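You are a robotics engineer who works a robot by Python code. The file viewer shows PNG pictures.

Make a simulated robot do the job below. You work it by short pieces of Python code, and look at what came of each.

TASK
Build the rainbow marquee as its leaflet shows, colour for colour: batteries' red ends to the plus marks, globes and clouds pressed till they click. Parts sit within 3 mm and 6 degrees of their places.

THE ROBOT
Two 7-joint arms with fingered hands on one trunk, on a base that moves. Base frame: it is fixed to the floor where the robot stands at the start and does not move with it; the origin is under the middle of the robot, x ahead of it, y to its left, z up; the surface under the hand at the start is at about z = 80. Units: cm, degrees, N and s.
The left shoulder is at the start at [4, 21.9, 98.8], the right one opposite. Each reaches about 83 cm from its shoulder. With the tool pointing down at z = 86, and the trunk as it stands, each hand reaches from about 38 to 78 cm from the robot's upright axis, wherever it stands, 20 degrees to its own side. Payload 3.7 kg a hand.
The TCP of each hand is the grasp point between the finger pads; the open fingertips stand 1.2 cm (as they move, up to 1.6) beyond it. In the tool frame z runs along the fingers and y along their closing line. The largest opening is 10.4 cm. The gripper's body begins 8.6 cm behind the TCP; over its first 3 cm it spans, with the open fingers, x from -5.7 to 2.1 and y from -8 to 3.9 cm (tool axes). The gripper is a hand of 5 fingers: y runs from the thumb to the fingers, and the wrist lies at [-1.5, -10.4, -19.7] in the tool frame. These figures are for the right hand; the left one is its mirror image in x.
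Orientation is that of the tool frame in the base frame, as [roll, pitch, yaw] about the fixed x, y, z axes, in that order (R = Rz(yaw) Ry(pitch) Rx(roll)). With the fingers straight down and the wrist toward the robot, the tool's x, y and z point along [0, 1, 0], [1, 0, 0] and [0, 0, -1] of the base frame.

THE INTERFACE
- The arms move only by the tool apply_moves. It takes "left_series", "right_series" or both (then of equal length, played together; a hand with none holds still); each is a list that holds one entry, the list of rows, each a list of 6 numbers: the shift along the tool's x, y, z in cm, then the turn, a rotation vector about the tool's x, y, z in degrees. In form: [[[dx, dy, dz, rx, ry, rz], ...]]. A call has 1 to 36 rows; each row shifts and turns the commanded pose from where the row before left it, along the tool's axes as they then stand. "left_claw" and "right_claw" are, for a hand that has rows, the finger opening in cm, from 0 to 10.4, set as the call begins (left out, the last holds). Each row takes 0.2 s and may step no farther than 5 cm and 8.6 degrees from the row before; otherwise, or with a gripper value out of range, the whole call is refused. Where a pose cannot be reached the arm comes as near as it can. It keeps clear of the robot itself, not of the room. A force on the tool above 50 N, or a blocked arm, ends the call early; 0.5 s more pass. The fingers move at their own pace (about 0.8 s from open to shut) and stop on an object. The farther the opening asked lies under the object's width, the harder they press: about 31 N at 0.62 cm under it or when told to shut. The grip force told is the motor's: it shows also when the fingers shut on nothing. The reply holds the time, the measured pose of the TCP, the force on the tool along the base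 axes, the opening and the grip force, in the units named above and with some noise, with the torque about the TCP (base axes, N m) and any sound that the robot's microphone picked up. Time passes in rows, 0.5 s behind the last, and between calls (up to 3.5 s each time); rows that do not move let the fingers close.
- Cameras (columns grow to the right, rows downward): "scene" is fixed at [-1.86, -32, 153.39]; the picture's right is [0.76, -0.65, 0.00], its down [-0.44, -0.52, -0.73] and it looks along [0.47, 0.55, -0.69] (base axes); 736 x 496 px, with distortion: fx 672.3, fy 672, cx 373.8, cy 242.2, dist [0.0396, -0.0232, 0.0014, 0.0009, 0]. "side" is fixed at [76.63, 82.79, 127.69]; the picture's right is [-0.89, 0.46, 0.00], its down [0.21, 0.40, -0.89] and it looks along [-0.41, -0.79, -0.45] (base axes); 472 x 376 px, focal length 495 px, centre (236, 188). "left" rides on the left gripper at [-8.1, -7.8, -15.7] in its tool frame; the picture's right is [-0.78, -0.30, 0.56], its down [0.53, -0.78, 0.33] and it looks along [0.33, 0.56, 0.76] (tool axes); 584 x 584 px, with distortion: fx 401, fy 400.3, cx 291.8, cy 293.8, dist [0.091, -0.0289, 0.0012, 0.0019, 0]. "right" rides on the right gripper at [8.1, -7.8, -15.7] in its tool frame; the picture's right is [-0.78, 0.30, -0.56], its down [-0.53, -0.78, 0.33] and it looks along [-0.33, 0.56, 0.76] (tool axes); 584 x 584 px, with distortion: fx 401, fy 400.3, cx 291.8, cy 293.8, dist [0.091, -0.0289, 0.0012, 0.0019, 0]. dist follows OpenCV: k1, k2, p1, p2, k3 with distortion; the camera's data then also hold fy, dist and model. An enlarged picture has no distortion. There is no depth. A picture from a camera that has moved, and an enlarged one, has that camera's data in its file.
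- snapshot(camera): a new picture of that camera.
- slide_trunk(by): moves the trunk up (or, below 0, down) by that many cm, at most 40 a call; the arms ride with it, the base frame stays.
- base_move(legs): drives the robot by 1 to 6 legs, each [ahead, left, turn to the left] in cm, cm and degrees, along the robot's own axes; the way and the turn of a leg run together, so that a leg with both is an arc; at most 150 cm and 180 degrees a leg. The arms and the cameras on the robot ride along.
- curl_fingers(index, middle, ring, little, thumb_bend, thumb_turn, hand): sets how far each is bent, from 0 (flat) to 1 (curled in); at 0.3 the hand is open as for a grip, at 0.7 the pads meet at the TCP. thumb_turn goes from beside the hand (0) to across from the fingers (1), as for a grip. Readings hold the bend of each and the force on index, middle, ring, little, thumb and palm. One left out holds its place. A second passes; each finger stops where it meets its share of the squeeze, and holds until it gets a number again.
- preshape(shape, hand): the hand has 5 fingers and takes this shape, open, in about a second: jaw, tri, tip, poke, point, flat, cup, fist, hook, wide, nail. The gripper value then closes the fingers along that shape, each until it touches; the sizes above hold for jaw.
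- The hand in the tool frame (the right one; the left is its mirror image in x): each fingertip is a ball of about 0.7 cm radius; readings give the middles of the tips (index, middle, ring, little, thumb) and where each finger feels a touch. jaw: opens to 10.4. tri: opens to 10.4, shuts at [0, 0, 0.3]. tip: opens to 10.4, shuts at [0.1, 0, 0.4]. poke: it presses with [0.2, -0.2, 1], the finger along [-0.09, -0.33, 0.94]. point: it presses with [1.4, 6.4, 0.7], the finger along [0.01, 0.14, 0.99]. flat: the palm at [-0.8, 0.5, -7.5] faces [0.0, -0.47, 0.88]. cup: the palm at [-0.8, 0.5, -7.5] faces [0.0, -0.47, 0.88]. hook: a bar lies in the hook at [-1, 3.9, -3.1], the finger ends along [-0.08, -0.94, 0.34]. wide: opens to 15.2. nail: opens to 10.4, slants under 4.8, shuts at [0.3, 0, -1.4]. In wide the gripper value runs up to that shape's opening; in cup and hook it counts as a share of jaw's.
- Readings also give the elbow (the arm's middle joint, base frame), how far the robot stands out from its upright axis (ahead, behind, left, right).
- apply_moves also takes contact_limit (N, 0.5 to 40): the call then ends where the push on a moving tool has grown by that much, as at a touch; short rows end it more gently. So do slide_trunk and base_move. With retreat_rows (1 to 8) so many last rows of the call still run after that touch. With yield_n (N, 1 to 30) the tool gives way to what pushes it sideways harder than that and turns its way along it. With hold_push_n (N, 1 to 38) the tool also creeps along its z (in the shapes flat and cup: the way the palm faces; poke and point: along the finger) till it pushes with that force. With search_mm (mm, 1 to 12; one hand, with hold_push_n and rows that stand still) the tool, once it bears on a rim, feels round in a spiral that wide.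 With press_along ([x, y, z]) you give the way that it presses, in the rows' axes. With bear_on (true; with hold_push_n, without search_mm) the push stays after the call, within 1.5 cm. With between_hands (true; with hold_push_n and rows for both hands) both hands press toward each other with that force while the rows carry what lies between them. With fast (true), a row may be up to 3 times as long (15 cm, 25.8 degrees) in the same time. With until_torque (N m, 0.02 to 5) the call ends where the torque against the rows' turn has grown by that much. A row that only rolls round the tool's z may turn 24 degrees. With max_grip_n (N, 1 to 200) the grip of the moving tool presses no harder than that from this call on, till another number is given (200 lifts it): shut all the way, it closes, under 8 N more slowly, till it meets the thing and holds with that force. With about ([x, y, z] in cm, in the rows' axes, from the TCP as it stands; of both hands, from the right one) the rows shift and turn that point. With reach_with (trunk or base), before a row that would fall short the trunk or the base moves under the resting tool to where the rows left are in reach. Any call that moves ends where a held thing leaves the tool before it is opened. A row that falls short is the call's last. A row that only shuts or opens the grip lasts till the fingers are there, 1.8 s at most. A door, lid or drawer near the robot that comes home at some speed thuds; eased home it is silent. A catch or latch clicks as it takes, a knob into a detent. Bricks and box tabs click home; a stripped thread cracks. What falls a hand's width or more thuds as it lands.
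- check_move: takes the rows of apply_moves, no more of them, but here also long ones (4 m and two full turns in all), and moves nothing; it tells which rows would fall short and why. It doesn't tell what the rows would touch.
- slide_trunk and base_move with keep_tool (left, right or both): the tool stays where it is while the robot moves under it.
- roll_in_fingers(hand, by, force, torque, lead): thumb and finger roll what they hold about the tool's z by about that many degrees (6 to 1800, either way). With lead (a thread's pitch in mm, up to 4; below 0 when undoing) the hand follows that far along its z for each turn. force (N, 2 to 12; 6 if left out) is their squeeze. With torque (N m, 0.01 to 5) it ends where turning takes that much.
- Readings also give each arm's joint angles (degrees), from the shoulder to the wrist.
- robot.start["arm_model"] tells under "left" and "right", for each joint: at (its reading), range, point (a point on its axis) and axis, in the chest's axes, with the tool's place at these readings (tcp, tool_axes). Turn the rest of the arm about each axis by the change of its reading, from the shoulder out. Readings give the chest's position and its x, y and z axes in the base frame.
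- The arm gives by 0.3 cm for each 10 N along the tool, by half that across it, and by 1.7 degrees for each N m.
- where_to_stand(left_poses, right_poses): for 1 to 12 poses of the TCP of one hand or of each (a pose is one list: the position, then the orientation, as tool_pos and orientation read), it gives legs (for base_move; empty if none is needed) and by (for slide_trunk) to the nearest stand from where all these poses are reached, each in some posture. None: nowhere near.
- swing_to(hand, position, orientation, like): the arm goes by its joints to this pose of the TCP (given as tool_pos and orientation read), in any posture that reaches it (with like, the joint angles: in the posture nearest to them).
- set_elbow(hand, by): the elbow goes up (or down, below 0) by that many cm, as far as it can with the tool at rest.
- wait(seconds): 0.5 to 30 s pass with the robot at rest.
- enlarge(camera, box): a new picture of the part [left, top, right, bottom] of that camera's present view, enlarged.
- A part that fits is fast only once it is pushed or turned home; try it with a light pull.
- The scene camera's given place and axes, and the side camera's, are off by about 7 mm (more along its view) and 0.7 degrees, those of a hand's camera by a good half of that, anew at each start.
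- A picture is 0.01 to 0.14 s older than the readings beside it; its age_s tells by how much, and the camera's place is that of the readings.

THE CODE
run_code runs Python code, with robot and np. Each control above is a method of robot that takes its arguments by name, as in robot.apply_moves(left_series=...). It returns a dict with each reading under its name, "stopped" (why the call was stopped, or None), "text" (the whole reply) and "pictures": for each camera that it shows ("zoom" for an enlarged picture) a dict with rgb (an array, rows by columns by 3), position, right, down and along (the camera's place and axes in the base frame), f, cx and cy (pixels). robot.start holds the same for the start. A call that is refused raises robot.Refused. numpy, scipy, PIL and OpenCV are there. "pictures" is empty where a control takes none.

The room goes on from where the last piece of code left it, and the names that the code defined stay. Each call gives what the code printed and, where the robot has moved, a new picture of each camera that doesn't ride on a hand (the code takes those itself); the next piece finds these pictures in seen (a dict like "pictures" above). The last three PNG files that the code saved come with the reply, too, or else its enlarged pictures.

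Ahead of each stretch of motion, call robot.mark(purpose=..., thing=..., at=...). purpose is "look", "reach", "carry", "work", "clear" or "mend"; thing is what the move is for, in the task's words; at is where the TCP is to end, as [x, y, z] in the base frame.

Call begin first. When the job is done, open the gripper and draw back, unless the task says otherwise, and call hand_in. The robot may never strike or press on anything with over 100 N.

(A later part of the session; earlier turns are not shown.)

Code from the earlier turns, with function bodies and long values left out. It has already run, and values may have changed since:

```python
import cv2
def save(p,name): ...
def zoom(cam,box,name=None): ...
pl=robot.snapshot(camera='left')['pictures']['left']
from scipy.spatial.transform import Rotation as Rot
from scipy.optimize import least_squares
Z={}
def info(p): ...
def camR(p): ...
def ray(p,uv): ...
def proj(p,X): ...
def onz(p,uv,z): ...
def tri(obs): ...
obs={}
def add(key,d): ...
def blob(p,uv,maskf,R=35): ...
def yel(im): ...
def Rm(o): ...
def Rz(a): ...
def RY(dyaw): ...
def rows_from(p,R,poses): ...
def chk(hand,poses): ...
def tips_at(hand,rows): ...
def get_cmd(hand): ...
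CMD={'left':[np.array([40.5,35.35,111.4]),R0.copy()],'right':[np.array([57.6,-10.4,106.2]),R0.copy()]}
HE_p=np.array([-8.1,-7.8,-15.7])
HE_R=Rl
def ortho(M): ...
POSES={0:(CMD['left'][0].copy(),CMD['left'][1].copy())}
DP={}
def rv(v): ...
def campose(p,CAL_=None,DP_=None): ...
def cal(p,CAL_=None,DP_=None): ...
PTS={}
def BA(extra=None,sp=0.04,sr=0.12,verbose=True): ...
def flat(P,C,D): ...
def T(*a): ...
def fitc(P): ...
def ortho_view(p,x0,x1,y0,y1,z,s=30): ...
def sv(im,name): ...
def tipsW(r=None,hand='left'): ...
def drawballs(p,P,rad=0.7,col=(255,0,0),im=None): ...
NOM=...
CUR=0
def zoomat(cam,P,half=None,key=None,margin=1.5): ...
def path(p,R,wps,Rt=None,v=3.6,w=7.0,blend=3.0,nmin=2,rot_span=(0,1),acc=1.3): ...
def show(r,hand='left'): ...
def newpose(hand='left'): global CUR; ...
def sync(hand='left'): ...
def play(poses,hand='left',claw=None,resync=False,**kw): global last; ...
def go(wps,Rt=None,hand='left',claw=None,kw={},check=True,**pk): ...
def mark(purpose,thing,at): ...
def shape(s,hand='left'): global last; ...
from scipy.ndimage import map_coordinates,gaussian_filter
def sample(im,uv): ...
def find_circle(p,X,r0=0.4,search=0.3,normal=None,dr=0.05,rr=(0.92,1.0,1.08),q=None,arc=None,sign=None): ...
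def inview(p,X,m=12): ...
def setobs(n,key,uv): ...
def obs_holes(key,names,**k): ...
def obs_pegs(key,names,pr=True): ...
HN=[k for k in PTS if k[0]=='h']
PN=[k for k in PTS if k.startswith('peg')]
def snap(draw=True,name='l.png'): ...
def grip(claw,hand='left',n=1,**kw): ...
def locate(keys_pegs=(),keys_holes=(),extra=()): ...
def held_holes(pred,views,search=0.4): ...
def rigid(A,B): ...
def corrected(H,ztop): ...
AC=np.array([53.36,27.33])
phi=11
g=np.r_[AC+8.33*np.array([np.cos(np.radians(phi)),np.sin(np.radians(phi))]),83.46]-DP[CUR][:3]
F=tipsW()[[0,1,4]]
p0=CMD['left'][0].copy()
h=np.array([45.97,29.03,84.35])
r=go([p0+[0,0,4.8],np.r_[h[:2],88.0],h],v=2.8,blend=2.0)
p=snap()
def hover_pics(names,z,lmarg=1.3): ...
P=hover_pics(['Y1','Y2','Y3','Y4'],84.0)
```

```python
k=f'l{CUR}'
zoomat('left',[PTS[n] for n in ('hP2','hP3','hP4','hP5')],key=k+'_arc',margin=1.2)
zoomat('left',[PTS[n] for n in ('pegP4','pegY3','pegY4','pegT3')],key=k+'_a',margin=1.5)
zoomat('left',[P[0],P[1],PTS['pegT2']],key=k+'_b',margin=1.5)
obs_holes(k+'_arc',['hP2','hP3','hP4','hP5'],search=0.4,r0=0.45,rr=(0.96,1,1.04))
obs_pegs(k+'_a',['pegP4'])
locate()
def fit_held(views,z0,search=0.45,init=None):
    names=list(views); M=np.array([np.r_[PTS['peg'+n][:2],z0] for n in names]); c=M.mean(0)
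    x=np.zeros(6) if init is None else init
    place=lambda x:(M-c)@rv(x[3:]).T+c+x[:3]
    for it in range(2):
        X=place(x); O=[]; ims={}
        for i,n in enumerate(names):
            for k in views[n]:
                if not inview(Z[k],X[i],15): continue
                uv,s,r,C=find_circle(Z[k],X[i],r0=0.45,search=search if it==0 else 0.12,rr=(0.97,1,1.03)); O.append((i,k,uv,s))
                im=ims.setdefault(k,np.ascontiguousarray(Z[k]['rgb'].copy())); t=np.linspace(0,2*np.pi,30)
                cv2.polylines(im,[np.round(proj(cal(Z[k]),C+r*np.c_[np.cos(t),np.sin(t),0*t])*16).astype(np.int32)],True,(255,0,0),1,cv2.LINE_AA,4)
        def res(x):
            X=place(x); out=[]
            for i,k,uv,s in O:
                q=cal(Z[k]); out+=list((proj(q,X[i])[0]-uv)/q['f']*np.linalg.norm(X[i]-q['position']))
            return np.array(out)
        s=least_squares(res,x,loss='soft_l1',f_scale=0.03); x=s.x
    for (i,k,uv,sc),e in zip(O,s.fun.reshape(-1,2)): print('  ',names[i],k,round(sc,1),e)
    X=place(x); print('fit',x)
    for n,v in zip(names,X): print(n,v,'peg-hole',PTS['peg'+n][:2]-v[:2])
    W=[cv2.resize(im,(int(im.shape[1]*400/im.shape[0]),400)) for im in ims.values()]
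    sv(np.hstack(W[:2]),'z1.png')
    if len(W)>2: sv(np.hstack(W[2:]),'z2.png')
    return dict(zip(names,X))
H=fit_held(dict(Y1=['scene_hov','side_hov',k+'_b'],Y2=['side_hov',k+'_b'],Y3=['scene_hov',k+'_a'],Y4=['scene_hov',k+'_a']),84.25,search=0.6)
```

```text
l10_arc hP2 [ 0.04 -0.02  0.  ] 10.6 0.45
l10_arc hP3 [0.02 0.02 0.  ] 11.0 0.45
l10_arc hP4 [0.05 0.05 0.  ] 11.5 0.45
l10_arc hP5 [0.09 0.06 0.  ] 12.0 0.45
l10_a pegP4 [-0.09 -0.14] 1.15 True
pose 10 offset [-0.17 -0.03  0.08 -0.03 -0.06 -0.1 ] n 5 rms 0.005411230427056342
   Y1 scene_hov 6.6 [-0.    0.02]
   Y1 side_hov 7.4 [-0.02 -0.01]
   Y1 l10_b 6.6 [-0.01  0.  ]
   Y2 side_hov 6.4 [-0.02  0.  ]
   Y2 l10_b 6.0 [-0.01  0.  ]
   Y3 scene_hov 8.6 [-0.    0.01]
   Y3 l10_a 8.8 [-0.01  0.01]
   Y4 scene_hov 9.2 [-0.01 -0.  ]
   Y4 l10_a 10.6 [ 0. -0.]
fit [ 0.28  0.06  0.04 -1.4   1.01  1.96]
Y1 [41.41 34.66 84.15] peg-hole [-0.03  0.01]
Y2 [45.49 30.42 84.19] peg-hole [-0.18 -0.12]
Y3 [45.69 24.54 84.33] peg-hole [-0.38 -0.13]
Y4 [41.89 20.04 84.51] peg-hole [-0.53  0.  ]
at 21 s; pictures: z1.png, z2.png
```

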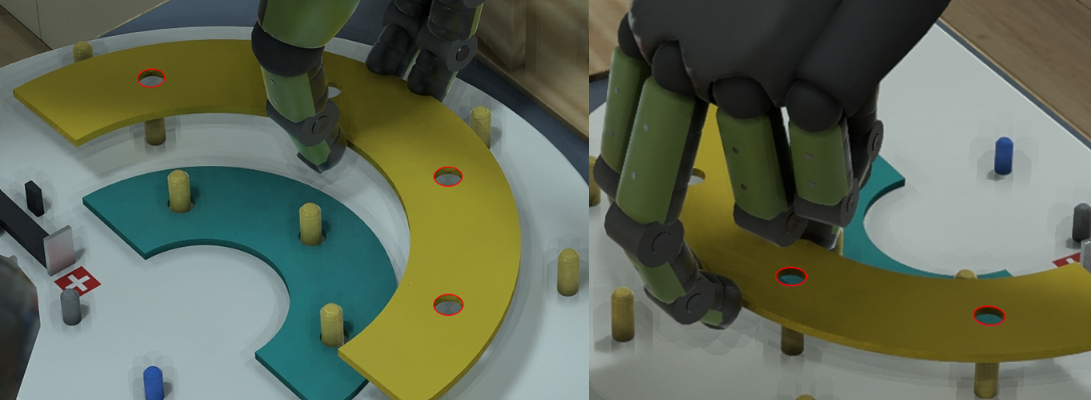

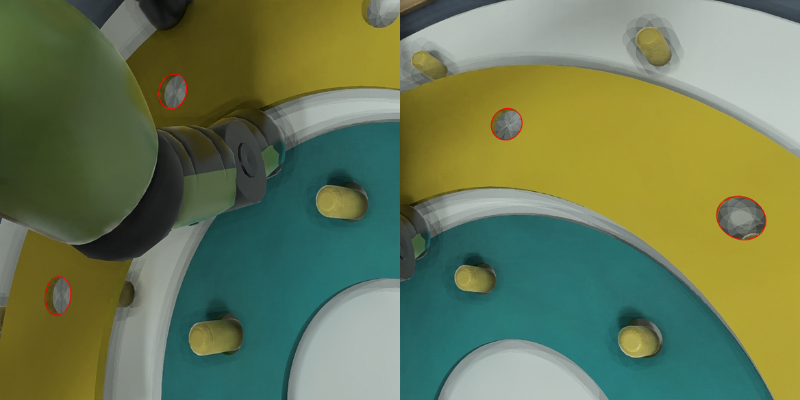

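```python
p1,Q1=corrected(H,83.55); print(p1)
p0,Q0=CMD['left']
r=play([((p0+p1)/2+[0,0,0.1],Q1),(p1,Q1)])
def remeasure_Y():
    k=f'l{CUR}'; snap(name=None)
    P=hover_pics(['Y1','Y2','Y3','Y4'],83.6)
    zoomat('left',[PTS[n] for n in ('hP2','hP3','hP4','hP5')],key=k+'_arc',margin=1.2)
    zoomat('left',[PTS[n] for n in ('pegP4','pegY3','pegY4','pegT3')],key=k+'_a',margin=1.5)
    zoomat('left',[P[0],P[1],PTS['pegT2']],key=k+'_b',margin=1.5)
    obs_holes(k+'_arc',['hP2','hP3','hP4','hP5'],search=0.4,r0=0.45,rr=(0.96,1,1.04))
    obs_pegs(k+'_a',['pegP4']); locate()
    return fit_held(dict(Y1=['scene_hov','side_hov',k+'_b'],Y2=['side_hov',k+'_b'],Y3=['scene_hov',k+'_a'],Y4=['scene_hov',k+'_a']),83.55,search=0.3)
H=remeasure_Y()
```

```text
rot [ 1.4  -1.01 -1.96] res [[-0.0, 0.0, 0.0], [-0.0, 0.0, 0.0], [-0.0, 0.0, 0.0], [-0.0, 0.0, 0.0]]
[45.74 28.89 83.69]
t 22.0 stop None | cmd [45.74 28.89 83.69] meas [45.76, 28.89, 83.84] [178.9, -1.0, 98.9] F [0.4, -0.6, -0.4] w 2.65 grip 11.7
    ["left joints allow a turn about the tool's z of: [220.0, -130.0]"]
pose 11 camdata offset [0.12 0.05 0.26] [-0.12 -0.06 -0.05]
l11_arc hP2 [-0.07  0.03  0.  ] 10.1 0.45
l11_arc hP3 [-0.12  0.06  0.  ] 10.4 0.45
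l11_arc hP4 [-0.11  0.12  0.  ] 11.2 0.45
l11_arc hP5 [-0.06  0.14  0.  ] 11.9 0.45
l11_a pegP4 [-0.13  0.  ] 1.15 True
pose 11 offset [-0.09 -0.11  0.11 -0.1  -0.07 -0.05] n 5 rms 0.006901496840262125
   Y1 scene_hov 6.8 [-0.01 -0.01]
   Y1 side_hov 7.9 [-0.01 -0.01]
   Y1 l11_b 6.8 [ 0.01 -0.  ]
   Y2 side_hov 6.8 [0. 0.]
   Y2 l11_b 5.5 [-0.  0.]
   Y3 scene_hov 9.2 [-0.    0.01]
   Y3 l11_a 9.7 [-0.01 -0.  ]
   Y4 scene_hov 10.3 [ 0. -0.]
   Y4 l11_a 11.7 [-0.  0.]
fit [ 0.06 -0.03 -0.03  0.26 -0.42 -0.41]
Y1 [41.49 34.65 83.54] peg-hole [-0.11  0.02]
Y2 [45.39 30.25 83.55] peg-hole [-0.08  0.05]
Y3 [45.35 24.37 83.52] peg-hole [-0.04  0.05]
Y4 [41.36 20.02 83.47] peg-hole [-0.01  0.02]
at 22 s; pictures: scene, side, z1.png, z2.png
```

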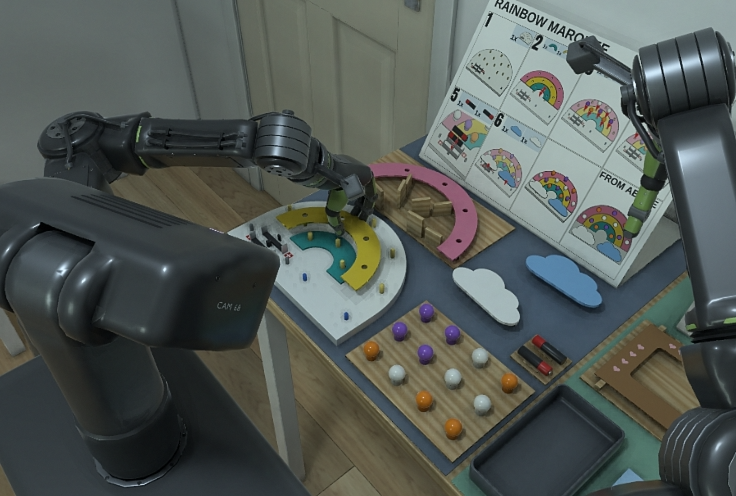

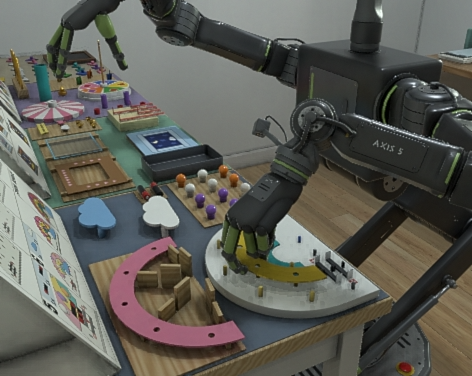

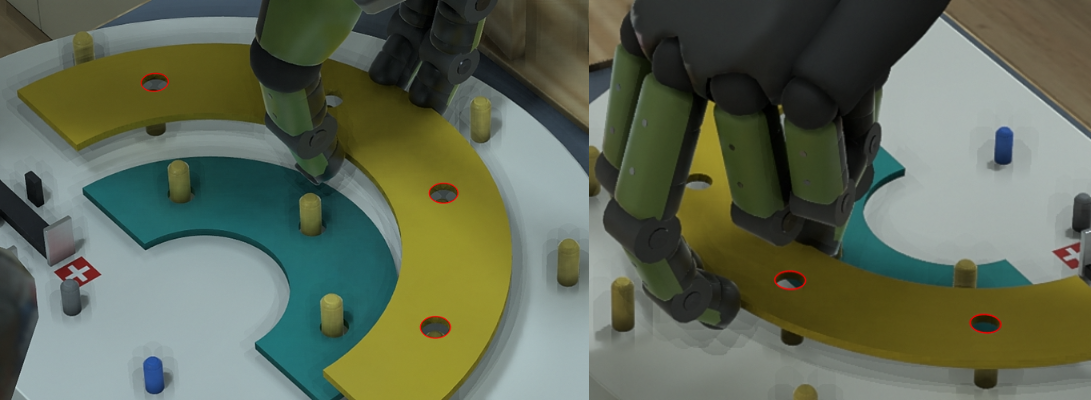

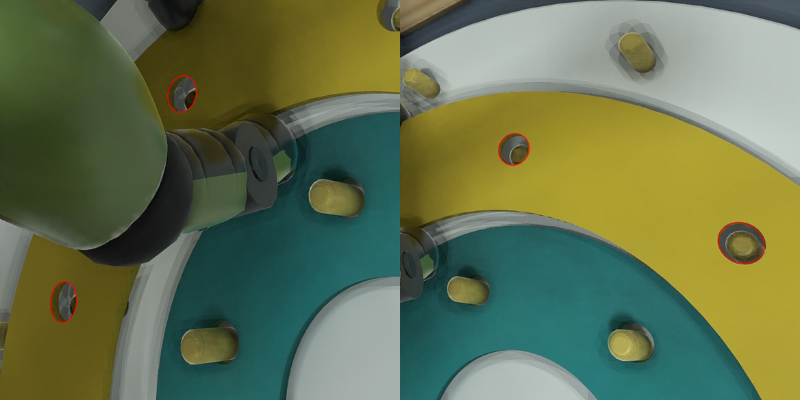

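```python
BC,_=fitc([PTS[n] for n in PN if n.startswith('pegP')]); print(BC)
def edge_circle(p,c,r,z,a0,a1,maskf,w=0.35):
    q=cal(p); out=[]; im=p['rgb'].astype(float); m=gaussian_filter(maskf(im).astype(float),0.8)
    for a in np.radians(np.linspace(a0,a1,25)):
        rs=np.linspace(r-w,r+w,71); P=np.c_[c[0]+rs*np.cos(a),c[1]+rs*np.sin(a),np.full(71,z)]; uv=proj(q,P)
        if uv.min()<2 or uv[:,0].max()>m.shape[1]-3 or uv[:,1].max()>m.shape[0]-3: continue
        v=map_coordinates(m,[uv[:,1],uv[:,0]],order=1); i=np.nonzero((v[:-1]-0.5)*(v[1:]-0.5)<0)[0]
        if len(i)==1: out.append((round(np.degrees(a)),round(rs[i[0]],2)))
    return out
teal=lambda im:(im[...,1]>im[...,0]*1.5+5)&(im[...,2]>im[...,0]*1.5+5)
print(edge_circle(Z['scene_hov'],BC,6.37,81.85,-50,85,teal))
print(edge_circle(Z['l11_a'],BC,6.37,81.85,-70,10,teal))
print('stand', edge_circle(Z['l1_arc'],AC,6.37,84.74,-70,60,teal))
```

```text
[37.65 27.38]
[(-44, np.float64(6.13)), (-39, np.float64(6.29)), (-33, np.float64(6.37)), (-28, np.float64(6.35)), (-22, np.float64(6.33)), (-16, np.float64(6.33)), (-11, np.float64(6.32)), (-5, np.float64(6.31)), (1, np.float64(6.3)), (6, np.float64(6.29)), (18, np.float64(6.15)), (23, np.float64(6.26)), (29, np.float64(6.25)), (34, np.float64(6.25)), (40, np.float64(6.24)), (46, np.float64(6.21)), (51, np.float64(6.2)), (63, np.float64(6.2)), (68, np.float64(6.2)), (74, np.float64(6.2)), (79, np.float64(6.19)), (85, np.float64(6.2))]
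[(-70, np.float64(6.31)), (-67, np.float64(6.33)), (-63, np.float64(6.34)), (-60, np.float64(6.36)), (-57, np.float64(6.37)), (-53, np.float64(6.39)), (-50, np.float64(6.39)), (-47, np.float64(6.38)), (-43, np.float64(6.37)), (-40, np.float64(6.38)), (-37, np.float64(6.38)), (-33, np.float64(6.36)), (-30, np.float64(6.36)), (-27, np.float64(6.37)), (-23, np.float64(6.36)), (-20, np.float64(6.35)), (-17, np.float64(6.34)), (-13, np.float64(6.34)), (-10, np.float64(6.34)), (-7, np.float64(6.33)), (-3, np.float64(6.33)), (0, np.float64(6.32)), (3, np.float64(6.32)), (7, np.float64(6.32)), (10, np.float64(6.29))]
stand [(-70, np.float64(6.32)), (-65, np.float64(6.29)), (-59, np.float64(6.29)), (-54, np.float64(6.29)), (-48, np.float64(6.3)), (-43, np.float64(6.3)), (-38, np.float64(6.31)), (-32, np.float64(6.3)), (-27, np.float64(6.28)), (-21, np.float64(6.28)), (-16, np.float64(6.3)), (-10, np.float64(6.29)), (-5, np.float64(6.29)), (0, np.float64(6.29)), (6, np.float64(6.29)), (11, np.float64(6.28)), (17, np.float64(6.3)), (22, np.float64(6.28)), (28, np.float64(6.28)), (33, np.float64(6.26)), (38, np.float64(6.26)), (44, np.float64(6.27)), (49, np.float64(6.27)), (55, np.float64(6.28)), (60, np.float64(6.26))]
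at 22 s; pictures: none, as the robot has not moved
```

```python
p0,Q0=CMD['left']; p1=p0+[-0.05,0.01,0]; Q1=Rz(0.25)@Q0
poses=[(p1-[0,0,d],Q1) for d in (0.25,0.55,0.8,0.98)]
mark('carry','yellow arc',poses[-1][0])
r=play(poses,contact_limit=4)
print(r['left_fingertips'],r['left_finger forces'])
p=snap()
P=hover_pics(['Y1','Y2','Y3','Y4'],83.0)
sv(Z['scene_hov']['rgb'],'z2.png'); sv(Z['side_hov']['rgb'],'z3.png')
```

```text
t 23.5 stop stopped in row 4 (left hand): the force on the tool changed by as much as was asked; the commanded pose now lies on the row's line, as far along as the tool got | cmd [45.7  28.82 82.95] meas [45.74, 28.91, 83.04] [179.0, -1.0, 99.0] F [0.0, 0.5, 1.7] w 2.64 grip 12.3
    ["left joints allow a turn about the tool's z of: [220.0, -130.0]", "stopped in row 4 (left hand): the force on the tool changed by as much as was asked; the commanded pose now lies on the row's line, as far along as the tool got"]
[[-0.78, 1.96, 0.52], [0.9, 1.92, 0.42], [2.5, -0.45, -6.66], [3.71, -0.56, -7.06], [-0.01, -2.36, 0.28]] [4.7, 7.3, 0.0, 0.0, 13.4, 0.0]
pose 12 camdata offset [0.09 0.12 0.16] [-0.18  0.07 -0.34]
at 23 s; pictures: scene, side, l.png, z2.png, z3.png
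```

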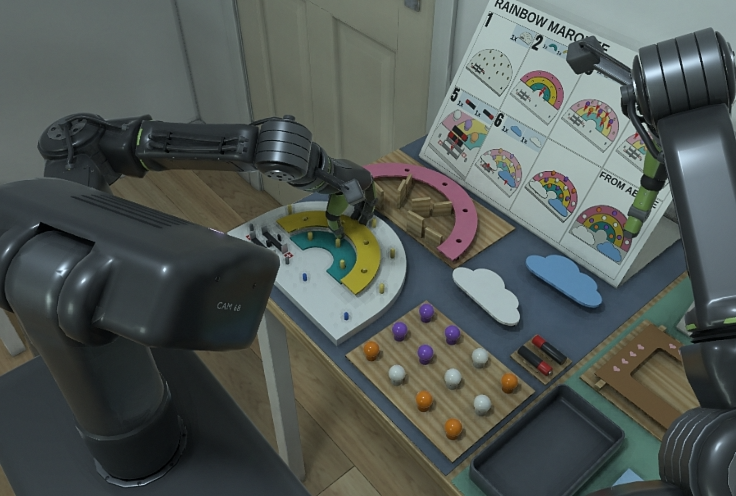

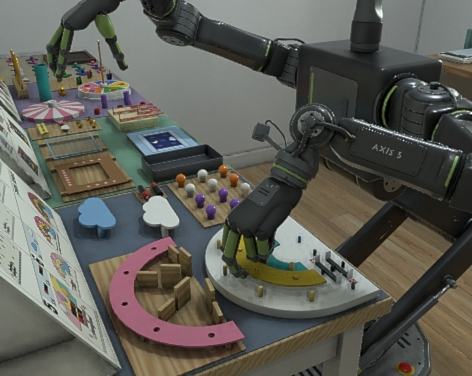

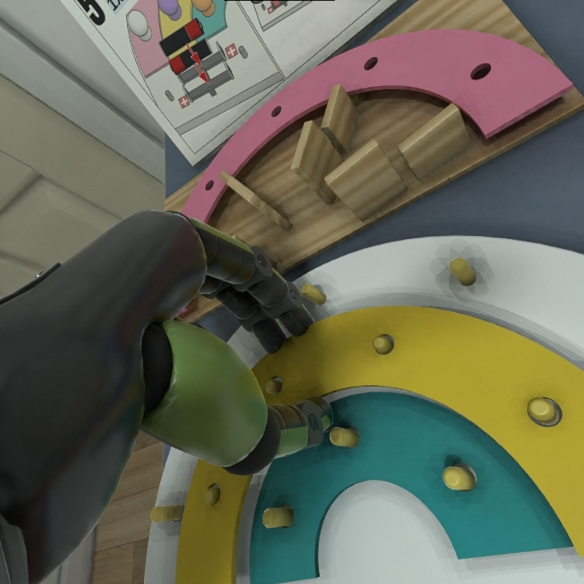

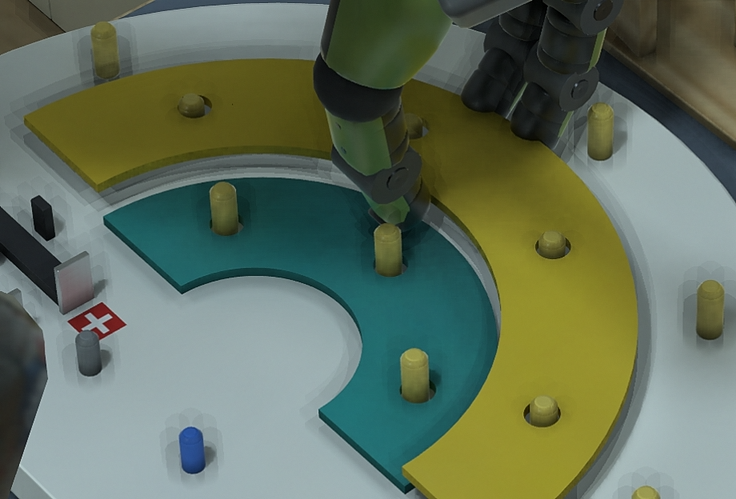

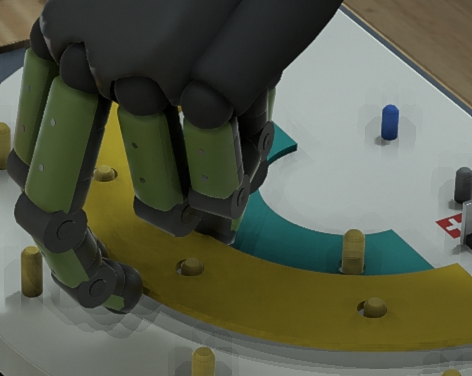

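```python
k=f'l{CUR}'
zoomat('left',[PTS[n] for n in ('hP2','hP3','hP4','hP5')],key=k+'_arc',margin=1.2)
obs_holes(k+'_arc',['hP2','hP3','hP4','hP5'],search=0.4,r0=0.45,rr=(0.96,1,1.04)); 
zoomat('left',[PTS[n] for n in ('pegP4','pegY3','pegY4','pegT3')],key=k+'_a',margin=1.5);obs_pegs(k+'_a',['pegP4']); locate()
Ps=np.array([[53,14,82],[53,40,82],[67,27,82],[62,18,82],[62,37,82]])
a=zoomat('scene',Ps,margin=1); b=zoomat('side',Ps,margin=1)
sv(np.vstack([ortho_view(a,51,69,12,42,83.03,25),ortho_view(b,51,69,12,42,83.03,25)]),'z1.png'); sv(a['rgb'],'z2.png'); sv(b['rgb'],'z3.png')
```

```text
l12_arc hP2 [0.03 0.14 0.  ] 10.2 0.45
l12_arc hP3 [0.02 0.16 0.  ] 10.5 0.45
l12_arc hP4 [0.02 0.18 0.  ] 11.4 0.45
l12_arc hP5 [0.05 0.16 0.  ] 12.2 0.45
l12_a pegP4 [-0.15 -0.05] 1.15 True
pose 12 offset [-0.1  -0.1   0.05 -0.13 -0.02 -0.22] n 5 rms 0.00901608516470359
at 23 s; pictures: z1.png, z2.png, z3.png
```

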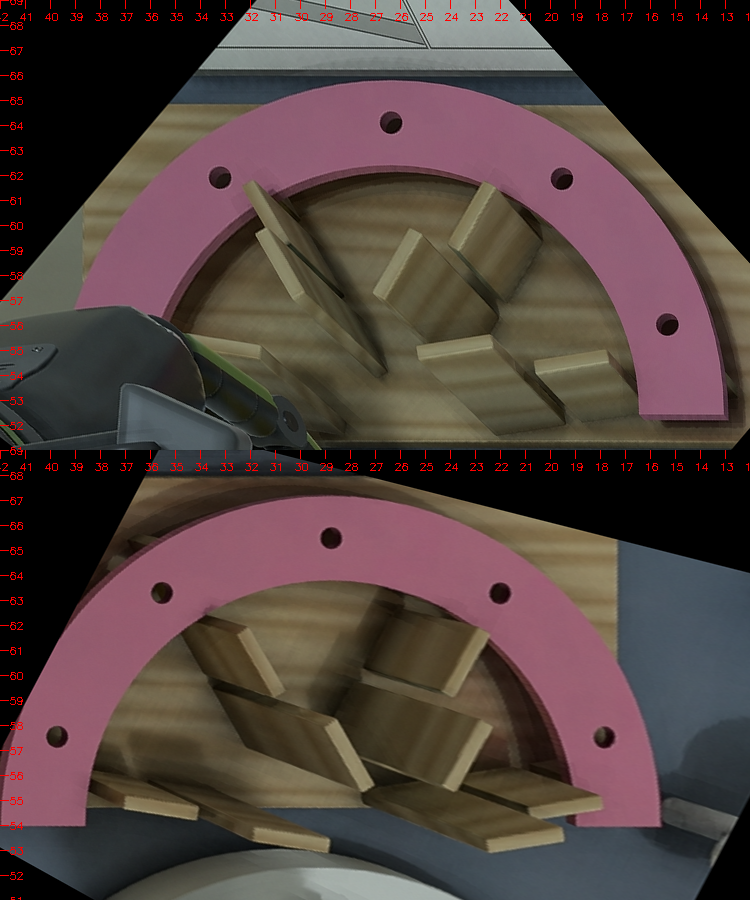

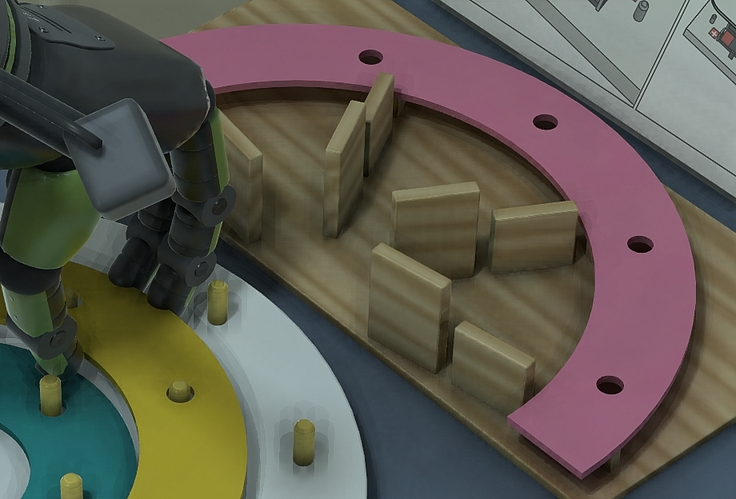

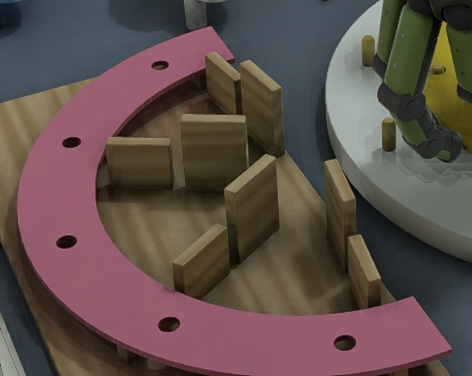

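```python
pl0=dict(pl,cam='left',pose=0); sc0=NOM['scene']
for a,b in (((232,82),(489,20)),((365,116),(498,122)),((299,170),(457,95)),((345,247),(420,155))):
    print(tri([(cal(pl0),a),(cal(sc0),b)]))
```

```text
(array([ 81.38,  35.61, 102.73]), [0.1, 0.1])
(array([74.75, 25.43, 91.29]), [0.24, 0.24])
(array([75.65, 35.79, 90.93]), [0.0, 0.0])
(array([68.75, 37.22, 80.48]), [0.19, 0.19])
at 23 s; pictures: none, as the robot has not moved
```

```python
Pl=np.array([[70,24,81],[70,36,81],[74,24,88],[74,36,88]])
a=cal(zoomat('scene',Pl,margin=1)); b=cal(zoomat('left',Pl,margin=1))
ys=np.arange(27,36,0.04); zs=np.arange(80.9,86,0.04); Yg,Zg=np.meshgrid(ys,zs)
def warp(q,x):
    X=x[0]+x[1]*(Zg-82)+x[2]*(Yg-30); uv=proj(q,np.c_[X.ravel(),Yg.ravel(),Zg.ravel()])
    g=sample(gaussian_filter(q['rgb'].astype(float),(1,1,0)),uv).mean(1).reshape(X.shape); g=g-gaussian_filter(g,12); return g/g.std()
from scipy.optimize import minimize
best=max((( (warp(a,[x0,0.57,0])*warp(b,[x0,0.57,0])).mean(),x0) for x0 in np.arange(69.3,71.3,0.1)))
s=minimize(lambda x:-(warp(a,x)*warp(b,x)).mean(),[best[1],0.57,0.001],method='Nelder-Mead',options=dict(initial_simplex=np.array([best[1],0.57,0])+np.vstack([np.zeros(3),np.diag([0.1,0.03,0.01])]),maxfev=120)); print(best,s.x,s.fun)
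```

```text
(np.float64(0.9899268778026546), np.float64(69.59999999999998)) [69.58  0.57  0.  ] -0.992001707898668
at 23 s; pictures: 169_zoom.png, 170_zoom.png
```

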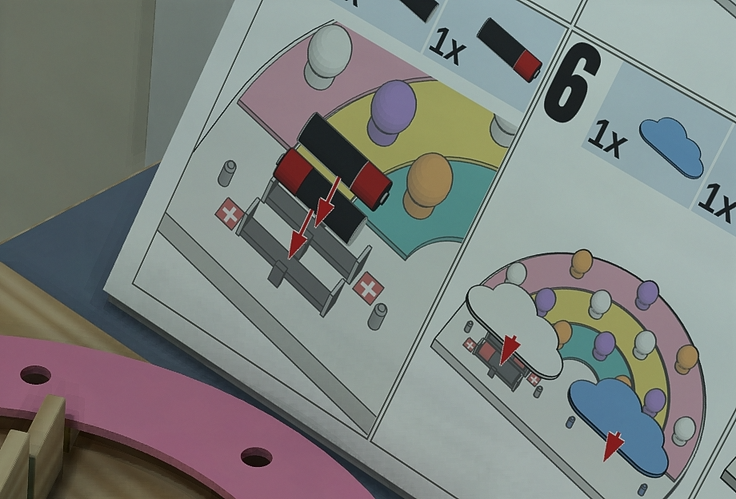

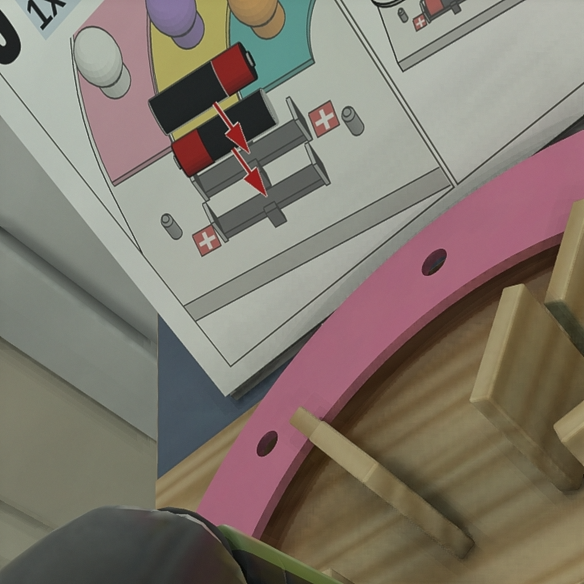

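```python
p0,Q0=CMD['left']
mark('clear','yellow arc',p0+[0,0,4])
r=play([(p0+[0,0,0.12],Q0)],claw=4.1)
print(r['left_fingertips'])
phi=40
g=np.r_[AC+11.9*np.array([np.cos(np.radians(phi)),np.sin(np.radians(phi))]),82.07]
mark('reach','pink arc',g)
p0=CMD['left'][0]
r=go([p0+[0,0,6.0],g+[0,0,7],g+[0,0,3.2]],RY(phi),claw=4.7,blend=[3,2.5],rot_span=(0.15,0.85))
p=snap()
p=zoomat('scene',np.array([PTS[n] for n in PN]),margin=2); sv(p['rgb'],'z2.png')
p=zoomat('side',np.array([PTS[n] for n in PN]),margin=2); sv(p['rgb'],'z3.png')
```

```text
t 24.1 stop None | cmd [45.7  28.82 83.07] meas [45.61, 28.74, 83.04] [178.9, -1.0, 99.0] F [0.5, -0.7, 0.5] w 3.07 grip 0.0
    ["left joints allow a turn about the tool's z of: [220.0, -130.0]"]
[[-0.88, 2.21, 0.45], [0.9, 2.24, 0.41], [2.5, -0.45, -6.66], [3.71, -0.56, -7.06], [-0.03, -2.75, 0.34]]
t 26.8 stop None | cmd [62.48 34.98 85.27] meas [62.42, 35.05, 85.18] [-180.0, 0.1, 129.7] F [0.2, -0.5, -0.7] w 4.67 grip 0.2
    ["left joints allow a turn about the tool's z of: [100.0, -70.0]"]
pose 14 camdata offset [ 0.1   0.08 -0.09] [-0.01 -0.14 -0.34]
at 27 s; pictures: scene, side, l.png, z2.png, z3.png
```

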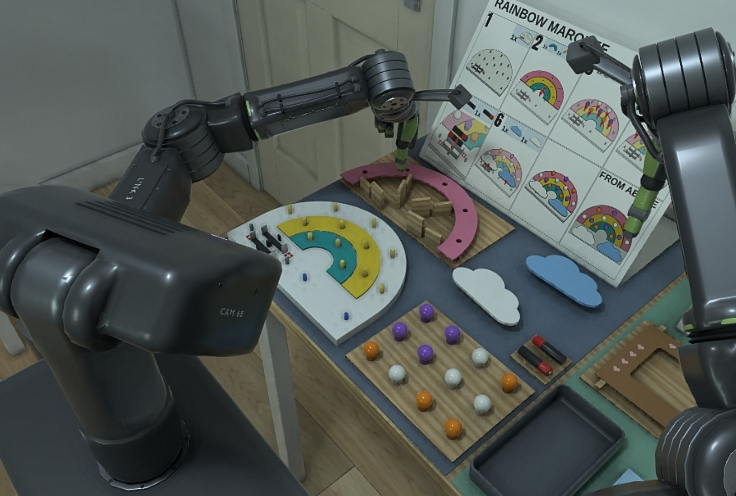

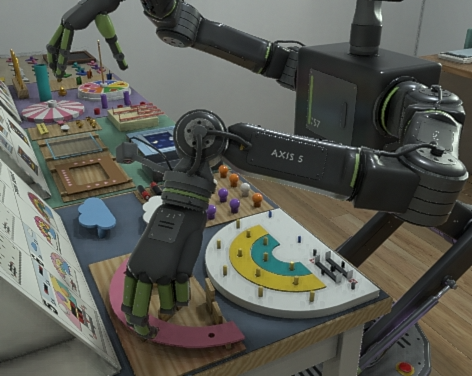

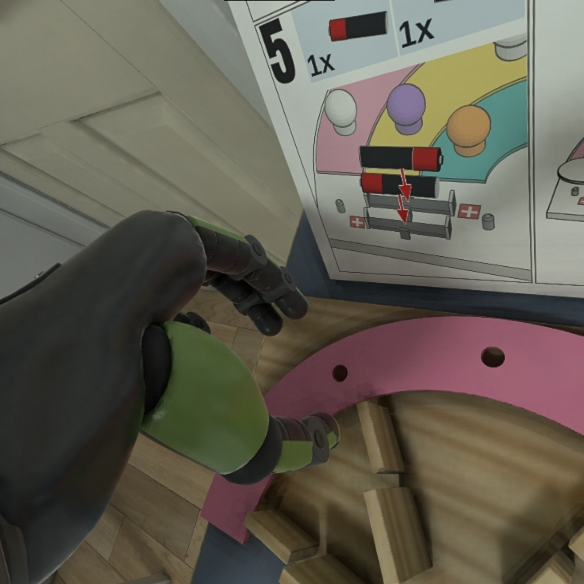

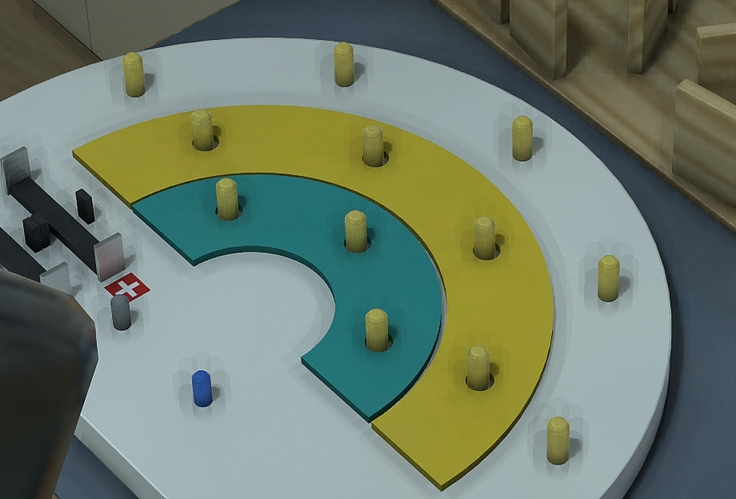

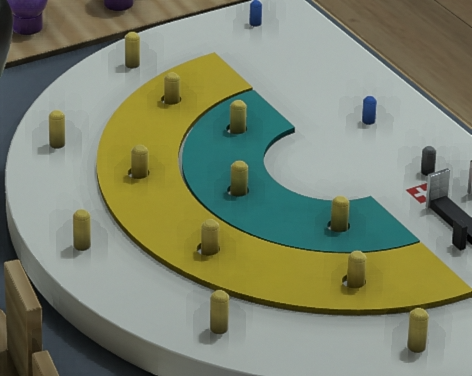

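```python
CMDP=dict(POSES)
def pose_from_pic(p):
    R=ortho(camR(p)).T@HE_R; return np.array(p['position'])-R@HE_p,R
k=f'l{CUR}'
zoomat('left',[PTS[n] for n in ('hP2','hP3')],key=k+'_arc',margin=1.5)
obs_holes(k+'_arc',['hP2','hP3'],search=0.5,r0=0.45,rr=(0.96,1,1.04))
for kk,p in Z.items():
    if p['cam']=='left': POSES[p['pose']]=pose_from_pic(p)
DP.clear()
BA(flat,sp=0.03,sr=0.04)
for n in ('pegP1','pegP3','pegP5','hP3','g00','g23'): print(n,PTS[n])
print(POSES[CUR][0],CMD['left'][0])
```

```text
l14_arc hP2 [0.1  0.25 0.  ] 8.4 0.45
l14_arc hP3 [0.13 0.23 0.  ] 12.4 0.45
scene [-0.14  0.43  0.02 -0.41  0.16 -0.49] +- [0.19 0.18 0.24 0.09 0.09 0.1 ]
side [ 0.03  0.45  0.05  0.17 -0.25 -0.23] +- [0.14 0.1  0.22 0.06 0.09 0.1 ]
left [ 0.16 -0.2  -0.04 -0.21  0.08  0.04] +- [0.08 0.08 0.2  0.06 0.07 0.09]
pose 0 [ 0.01 -0.01 -0.01 -0.    0.01 -0.02]
pose 1 [-0.05  0.04 -0.04  0.01  0.02  0.03]
pose 2 [ 0.06 -0.03 -0.02  0.    0.   -0.01]
pose 4 [-0.02 -0.03  0.01 -0.   -0.01 -0.02]
pose 7 [ 0.04  0.04  0.03  0.   -0.01  0.  ]
pose 10 [ 0.06  0.01  0.04 -0.01 -0.02  0.02]
pose 11 [-0.04 -0.   -0.04  0.    0.02 -0.02]
pose 12 [-0.02  0.01  0.02 -0.01 -0.01  0.01]
pose 14 [-0.01 -0.02  0.   -0.    0.   -0.  ]
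{'sc_base': 0.008, 'si_base': 0.005, 'l_base': 0.005, 'l1_peg': 0.011, 'l2_peg': 0.017, 'l4_peg': 0.008, 'l10_a': 0.006, 'l11_a': 0.013, 'l12_a': 0.01, 'l1_arc': 0.007, 'l_arc': 0.006, 'sc_arc': 0.003, 'si_arc': 0.005, 'l7_arc': 0.007, 'l10_arc': 0.007, 'l11_arc': 0.006, 'l12_arc': 0.01, 'l14_arc': 0.015, 'l2_arc': 0.008, 'l4_arc': 0.007, 'sc_glob': 0.01, 'si_glob': 0.011}
pegP1 [41.3  38.93 82.35]
pegP3 [49.4  27.64 82.34]
pegP5 [41.2  16.44 82.33]
hP3 [65.14 27.58 81.95]
g00 [43.21  9.34 82.17]
g23 [33.15 -5.61 82.18]
[62.68 35.05 85.18] [62.48 34.98 85.27]
at 27 s; pictures: 178_zoom.png
```

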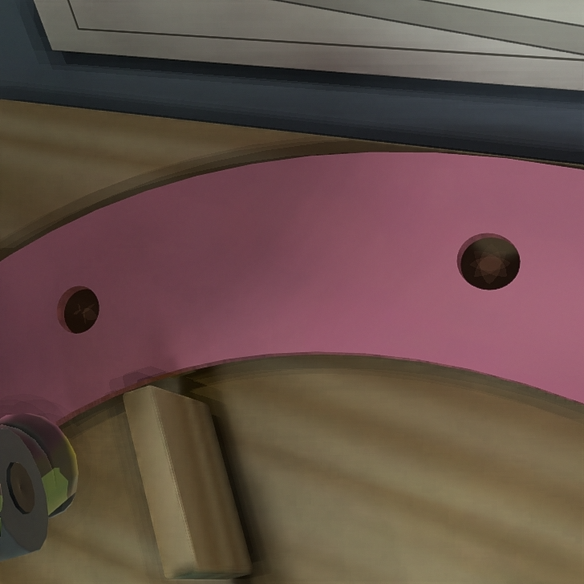

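```python
def totool(X,pose=None):
    pose=CUR if pose is None else pose
    tp,tR=POSES[pose]; e=DP.get(pose,np.zeros(6)); return (X-tp-e[:3])@(rv(e[3:])@tR)
ims={}
for nm,gs in (('mid',dict(sc1_tip=((345,228),(150,330)),si1_tip=((257,209),(-70,80)),l1_tip=((178,328),(200,350)))),('idx',dict(sc1_tip=((410,265),(150,320)),l1_tip=((385,200),(210,370))))):
    o=[]
    for k,(uv,arc) in gs.items():
        q=cal(Z[k]); oo,d=ray(q,uv); X=oo+d*np.linalg.norm(np.array([58.3,28,96.8])-oo)
        uv2,s,r,C=find_circle(Z[k],X,r0=0.62,search=0.09,normal='cam',arc=arc,rr=(0.97,1,1.03),dr=0.03)
        print(nm,k,uv,uv2,round(s,1),r); o.append((q,uv2))
        ims[k]=drawballs(Z[k],C,r,im=ims.get(k))
    X,e=tri(o); print(nm,X,e,totool(X,1))
for i,k in enumerate(ims): sv(np.clip((ims[k]/255.)**0.6*255,0,255).astype(np.uint8),f'z{i+1}.png')
```

```text
mid sc1_tip (345, 228) [347.43 222.63] 8.5 0.6386000000000001
mid si1_tip (257, 209) [250.71 207.06] 8.9 0.6386000000000001
mid l1_tip (178, 328) [192.81 328.32] 7.8 0.6013999999999999
mid [58.49 29.12 96.8 ] [0.03, 0.02, 0.04] [1.02 3.29 0.46]
idx sc1_tip (410, 265) [411.24 262.33] 9.1 0.6386000000000001
idx l1_tip (385, 200) [381.46 191.09] 8.2 0.6386000000000001
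idx [58.5  27.39 96.84] [0.02, 0.02] [-0.7   3.3   0.43]
at 27 s; pictures: z1.png, z2.png, z3.png
```

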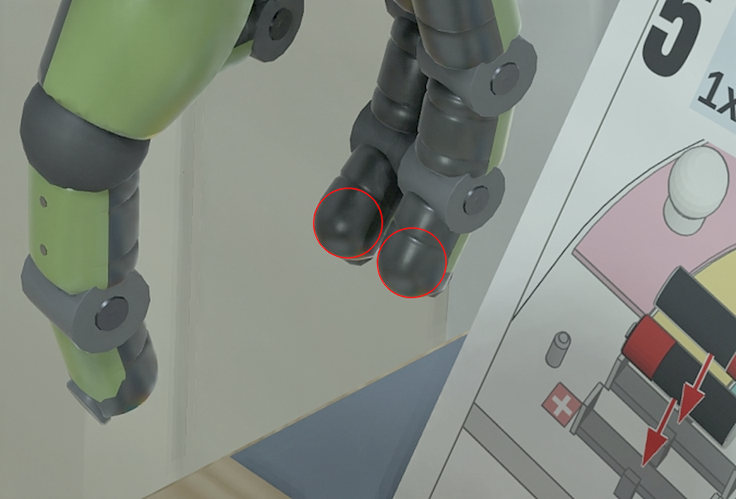

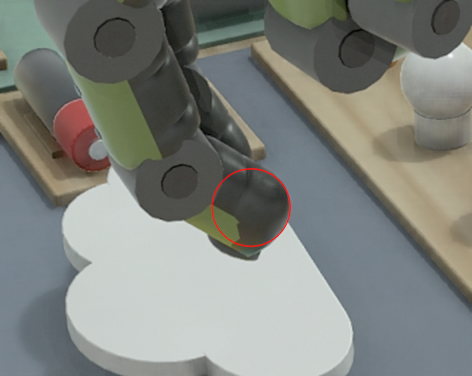

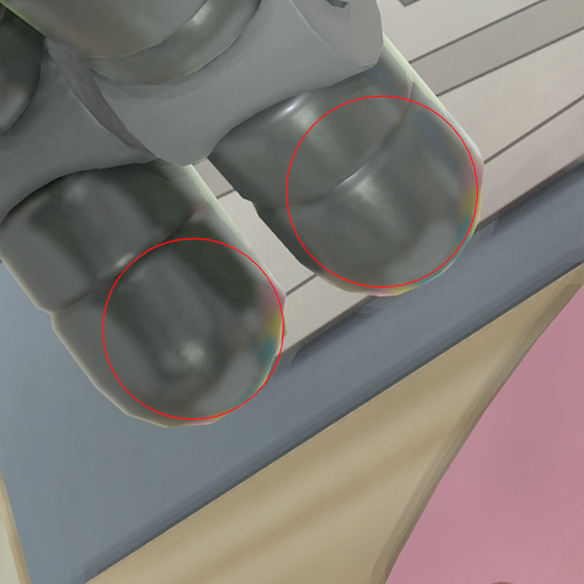

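```python
obs['tipM']=[('sc1_tip',np.array([346.,224.])),('si1_tip',np.array([251.,207.])),('l1_tip',np.array([184.,334.]))]
obs['tipI']=[('sc1_tip',np.array([411.,262.5])),('l1_tip',np.array([384.,198.]))]
def extra(P,C,D):
    out=flat(P,C,D); tp,tR=POSES[1]; e=D[1]
    for n,t in (('tipM',[0.9,3.35,0.42]),('tipI',[-0.9,3.35,0.34])):
        out+=list((((P[n]-tp-e[:3])@(rv(e[3:])@tR))-t)/[0.06,0.15,0.1])
    zs=[np.mean([v[2] for k,v in P.items() if k.startswith('peg')])]
    return out
BA(extra,sp=0.05,sr=0.05)
AC,_=fitc([PTS[n] for n in HN if n.startswith('hP')]); BC,_=fitc([PTS[n] for n in PN if n.startswith('pegP')])
print(AC,BC,PTS['hP3'],PTS['pegP3'],PTS['g00'],totool(PTS['tipM'],1),totool(PTS['tipI'],1))
def actual(pose=None):
    pose=CUR if pose is None else pose
    e=DP.get(pose,np.zeros(6)); return POSES[pose][0]+e[:3],rv(e[3:])@POSES[pose][1]
print('actual-cmd',[(i,(actual(i)[0]-CMDP[i][0]).round(2).tolist()) for i in DP])
def snap(name='l.png'):
    p=robot.snapshot(camera='left')['pictures']['left']; p['cam']='left';p['pose']=CUR
    POSES[CUR]=pose_from_pic(p); CMDP[CUR]=(CMD['left'][0].copy(),CMD['left'][1].copy())
    print('pose',CUR,'cam-cmd',POSES[CUR][0]-CMD['left'][0],Rot.from_matrix(POSES[CUR][1]@CMD['left'][1].T).as_rotvec(degrees=True))
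    if name: sv(p['rgb'],name)
    return p
```

```text
scene [-0.08  0.25  0.02 -0.41  0.12 -0.45] +- [0.2  0.18 0.17 0.09 0.09 0.11]
side [ 0.05  0.35  0.08  0.16 -0.28 -0.19] +- [0.15 0.1  0.12 0.06 0.09 0.12]
left [ 0.02 -0.15 -0.07 -0.24  0.07 -0.  ] +- [0.06 0.08 0.08 0.07 0.08 0.11]
pose 0 [ 0.01  0.   -0.02  0.    0.   -0.02]
pose 1 [-0.04  0.06 -0.05  0.01  0.    0.04]
pose 2 [ 0.09 -0.01 -0.02  0.01  0.   -0.02]
pose 4 [-0.01 -0.03  0.01 -0.   -0.01 -0.01]
pose 7 [ 0.04  0.04  0.05  0.   -0.   -0.  ]
pose 10 [ 0.06  0.01  0.04 -0.01 -0.01  0.02]
pose 11 [-0.04 -0.01 -0.05 -0.    0.01 -0.02]
pose 12 [-0.03  0.    0.03 -0.01 -0.01  0.02]
pose 14 [-0.06 -0.07  0.   -0.    0.   -0.  ]
{'sc_base': 0.007, 'si_base': 0.005, 'l_base': 0.004, 'l1_peg': 0.009, 'l2_peg': 0.014, 'l4_peg': 0.005, 'l10_a': 0.005, 'l11_a': 0.011, 'l12_a': 0.006, 'l1_arc': 0.005, 'l_arc': 0.005, 'sc_arc': 0.003, 'si_arc': 0.005, 'l7_arc': 0.005, 'l10_arc': 0.005, 'l11_arc': 0.005, 'l12_arc': 0.007, 'l14_arc': 0.015, 'l2_arc': 0.006, 'l4_arc': 0.007, 'sc_glob': 0.009, 'si_glob': 0.011, 'sc1_tip': 0.004, 'si1_tip': 0.002, 'l1_tip': 0.004}
[53.4  27.52] [37.65 27.56] [65.22 27.46 81.98] [49.48 27.51 82.36] [43.3   9.2  82.19] [0.92 3.33 0.42] [-0.87  3.29  0.35]
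actual-cmd [(0, [0.25, 0.13, -0.0]), (1, [0.22, 0.11, 0.25]), (2, [0.05, 0.01, 0.12]), (4, [0.14, 0.01, 0.07]), (7, [-0.03, -0.0, 0.04]), (10, [0.02, 0.11, 0.21]), (11, [0.11, 0.01, 0.2]), (12, [0.1, 0.03, 0.15]), (14, [0.14, 0.01, -0.09])]
at 27 s; pictures: none, as the robot has not moved
```

```python
OFF=np.array([0.08,0.03,0.1])
g=np.r_[AC+11.95*np.array([np.cos(np.radians(phi)),np.sin(np.radians(phi))]),82.25]-OFF
mark('reach','pink arc',g)
r=go([g+[0,0,2.2],g],RY(phi),v=1.5,kw=dict(contact_limit=4))
if not r['stopped']:
    r=grip(0,max_grip_n=16)
p=snap()
F=tipsW()[[0,1,4]]
for i,c in enumerate(('scene','side')):
    p=zoomat(c,F,margin=3.5); sv(p['rgb'],f'z{i+2}.png')
```

```text
t 28.4 stop None | cmd [62.48 35.17 82.15] meas [62.54, 35.08, 82.09] [-180.0, 0.0, 129.7] F [-0.3, 0.2, -0.6] w 4.67 grip 0.1
    ["left joints allow a turn about the tool's z of: [110.0, -70.0]"]
t 29.5 stop None | cmd [62.48 35.17 82.15] meas [62.54, 35.09, 82.12] [-180.0, 0.1, 129.7] F [-1.2, -0.6, -0.3] w 2.74 grip 16.0
    ["left joints allow a turn about the tool's z of: [110.0, -70.0]"]
   tips [[-0.96, 1.92, 0.42], [0.83, 1.81, 0.42], [-0.01, -2.53, 0.3]] [3.8, 3.2, 0.0, 0.0, 6.9, 0.1]
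pose 16 cam-cmd [-0.    0.01  0.05] [-0.04 -0.11 -0.31]
at 30 s; pictures: scene, side, l.png, z2.png, z3.png
```

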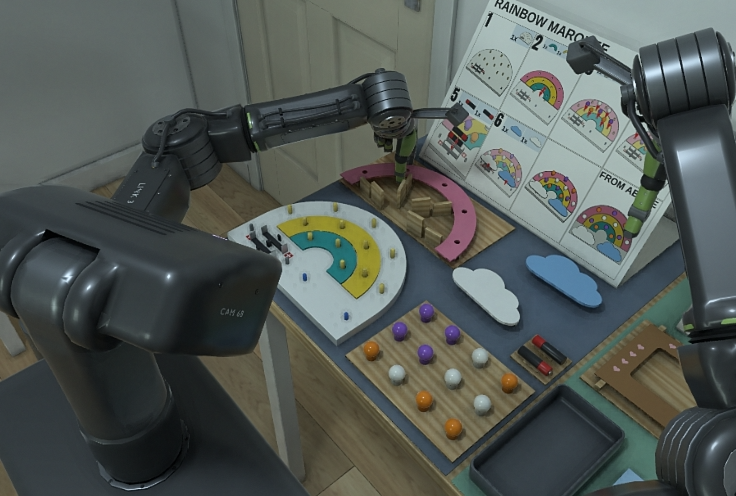

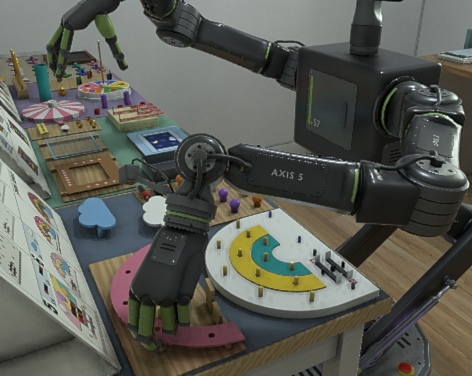

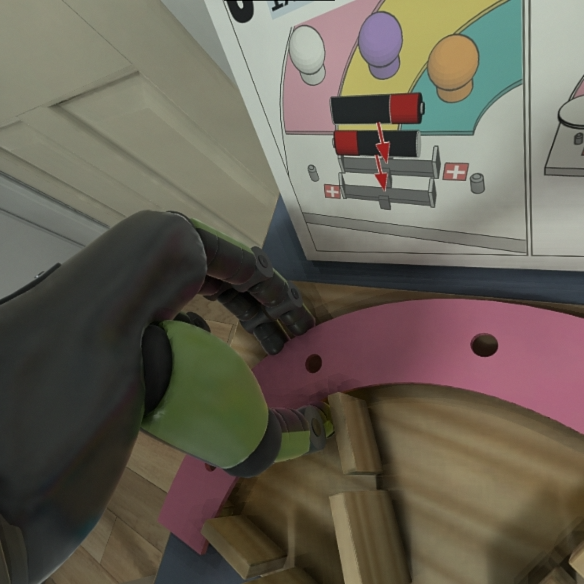

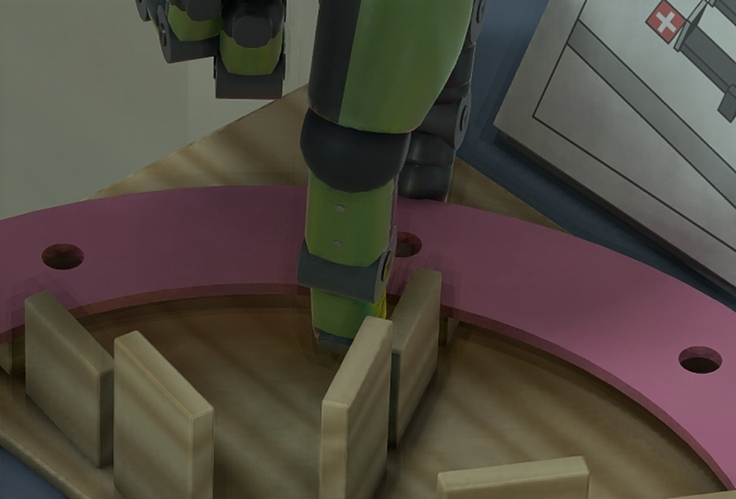

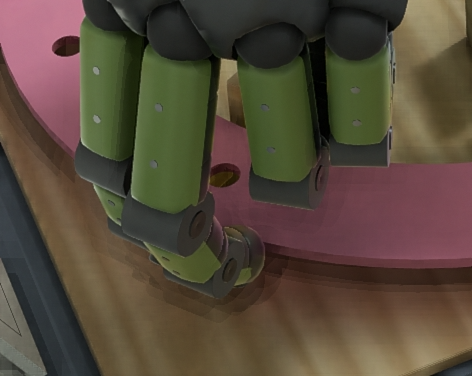

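```python
p0=CMD['left'][0].copy(); h=np.r_[p0[:2]+BC-AC,84.8]
mark('carry','pink arc',h-[0,0,1.8])
r=go([p0+[0,0,5.6]],v=1.6,acc=0.7)
print(r['left_fingertips'],r['left_finger forces'],r['left_wrist_torque'])
p=snap()
Pp=np.array([PTS[n] for n in HN if n[1]=='P'])+[0,0,5.5]
for i,c in enumerate(('scene','side')):
    p=zoomat(c,Pp,margin=3.5,key=c+'_hov'); sv(p['rgb'],f'z{i+2}.png')
```

```text
t 31.2 stop None | cmd [62.48 35.17 87.75] meas [62.4, 35.08, 87.68] [-180.0, 0.0, 129.7] F [0.4, -0.1, 0.1] w 2.61 grip 15.9
    ["left joints allow a turn about the tool's z of: [100.0, -60.0]"]
[[-0.96, 1.92, 0.42], [0.83, 1.81, 0.42], [2.51, -0.47, -6.5], [3.81, -0.6, -7.15], [0.02, -2.44, 0.27]] [7.9, 8.1, 0.0, 0.0, 15.9, 0.0] [0.04, -0.01, 0.01]
pose 17 cam-cmd [-0.04 -0.01  0.06] [ 0.14 -0.09 -0.3 ]
at 31 s; pictures: scene, side, l.png, z2.png, z3.png
```

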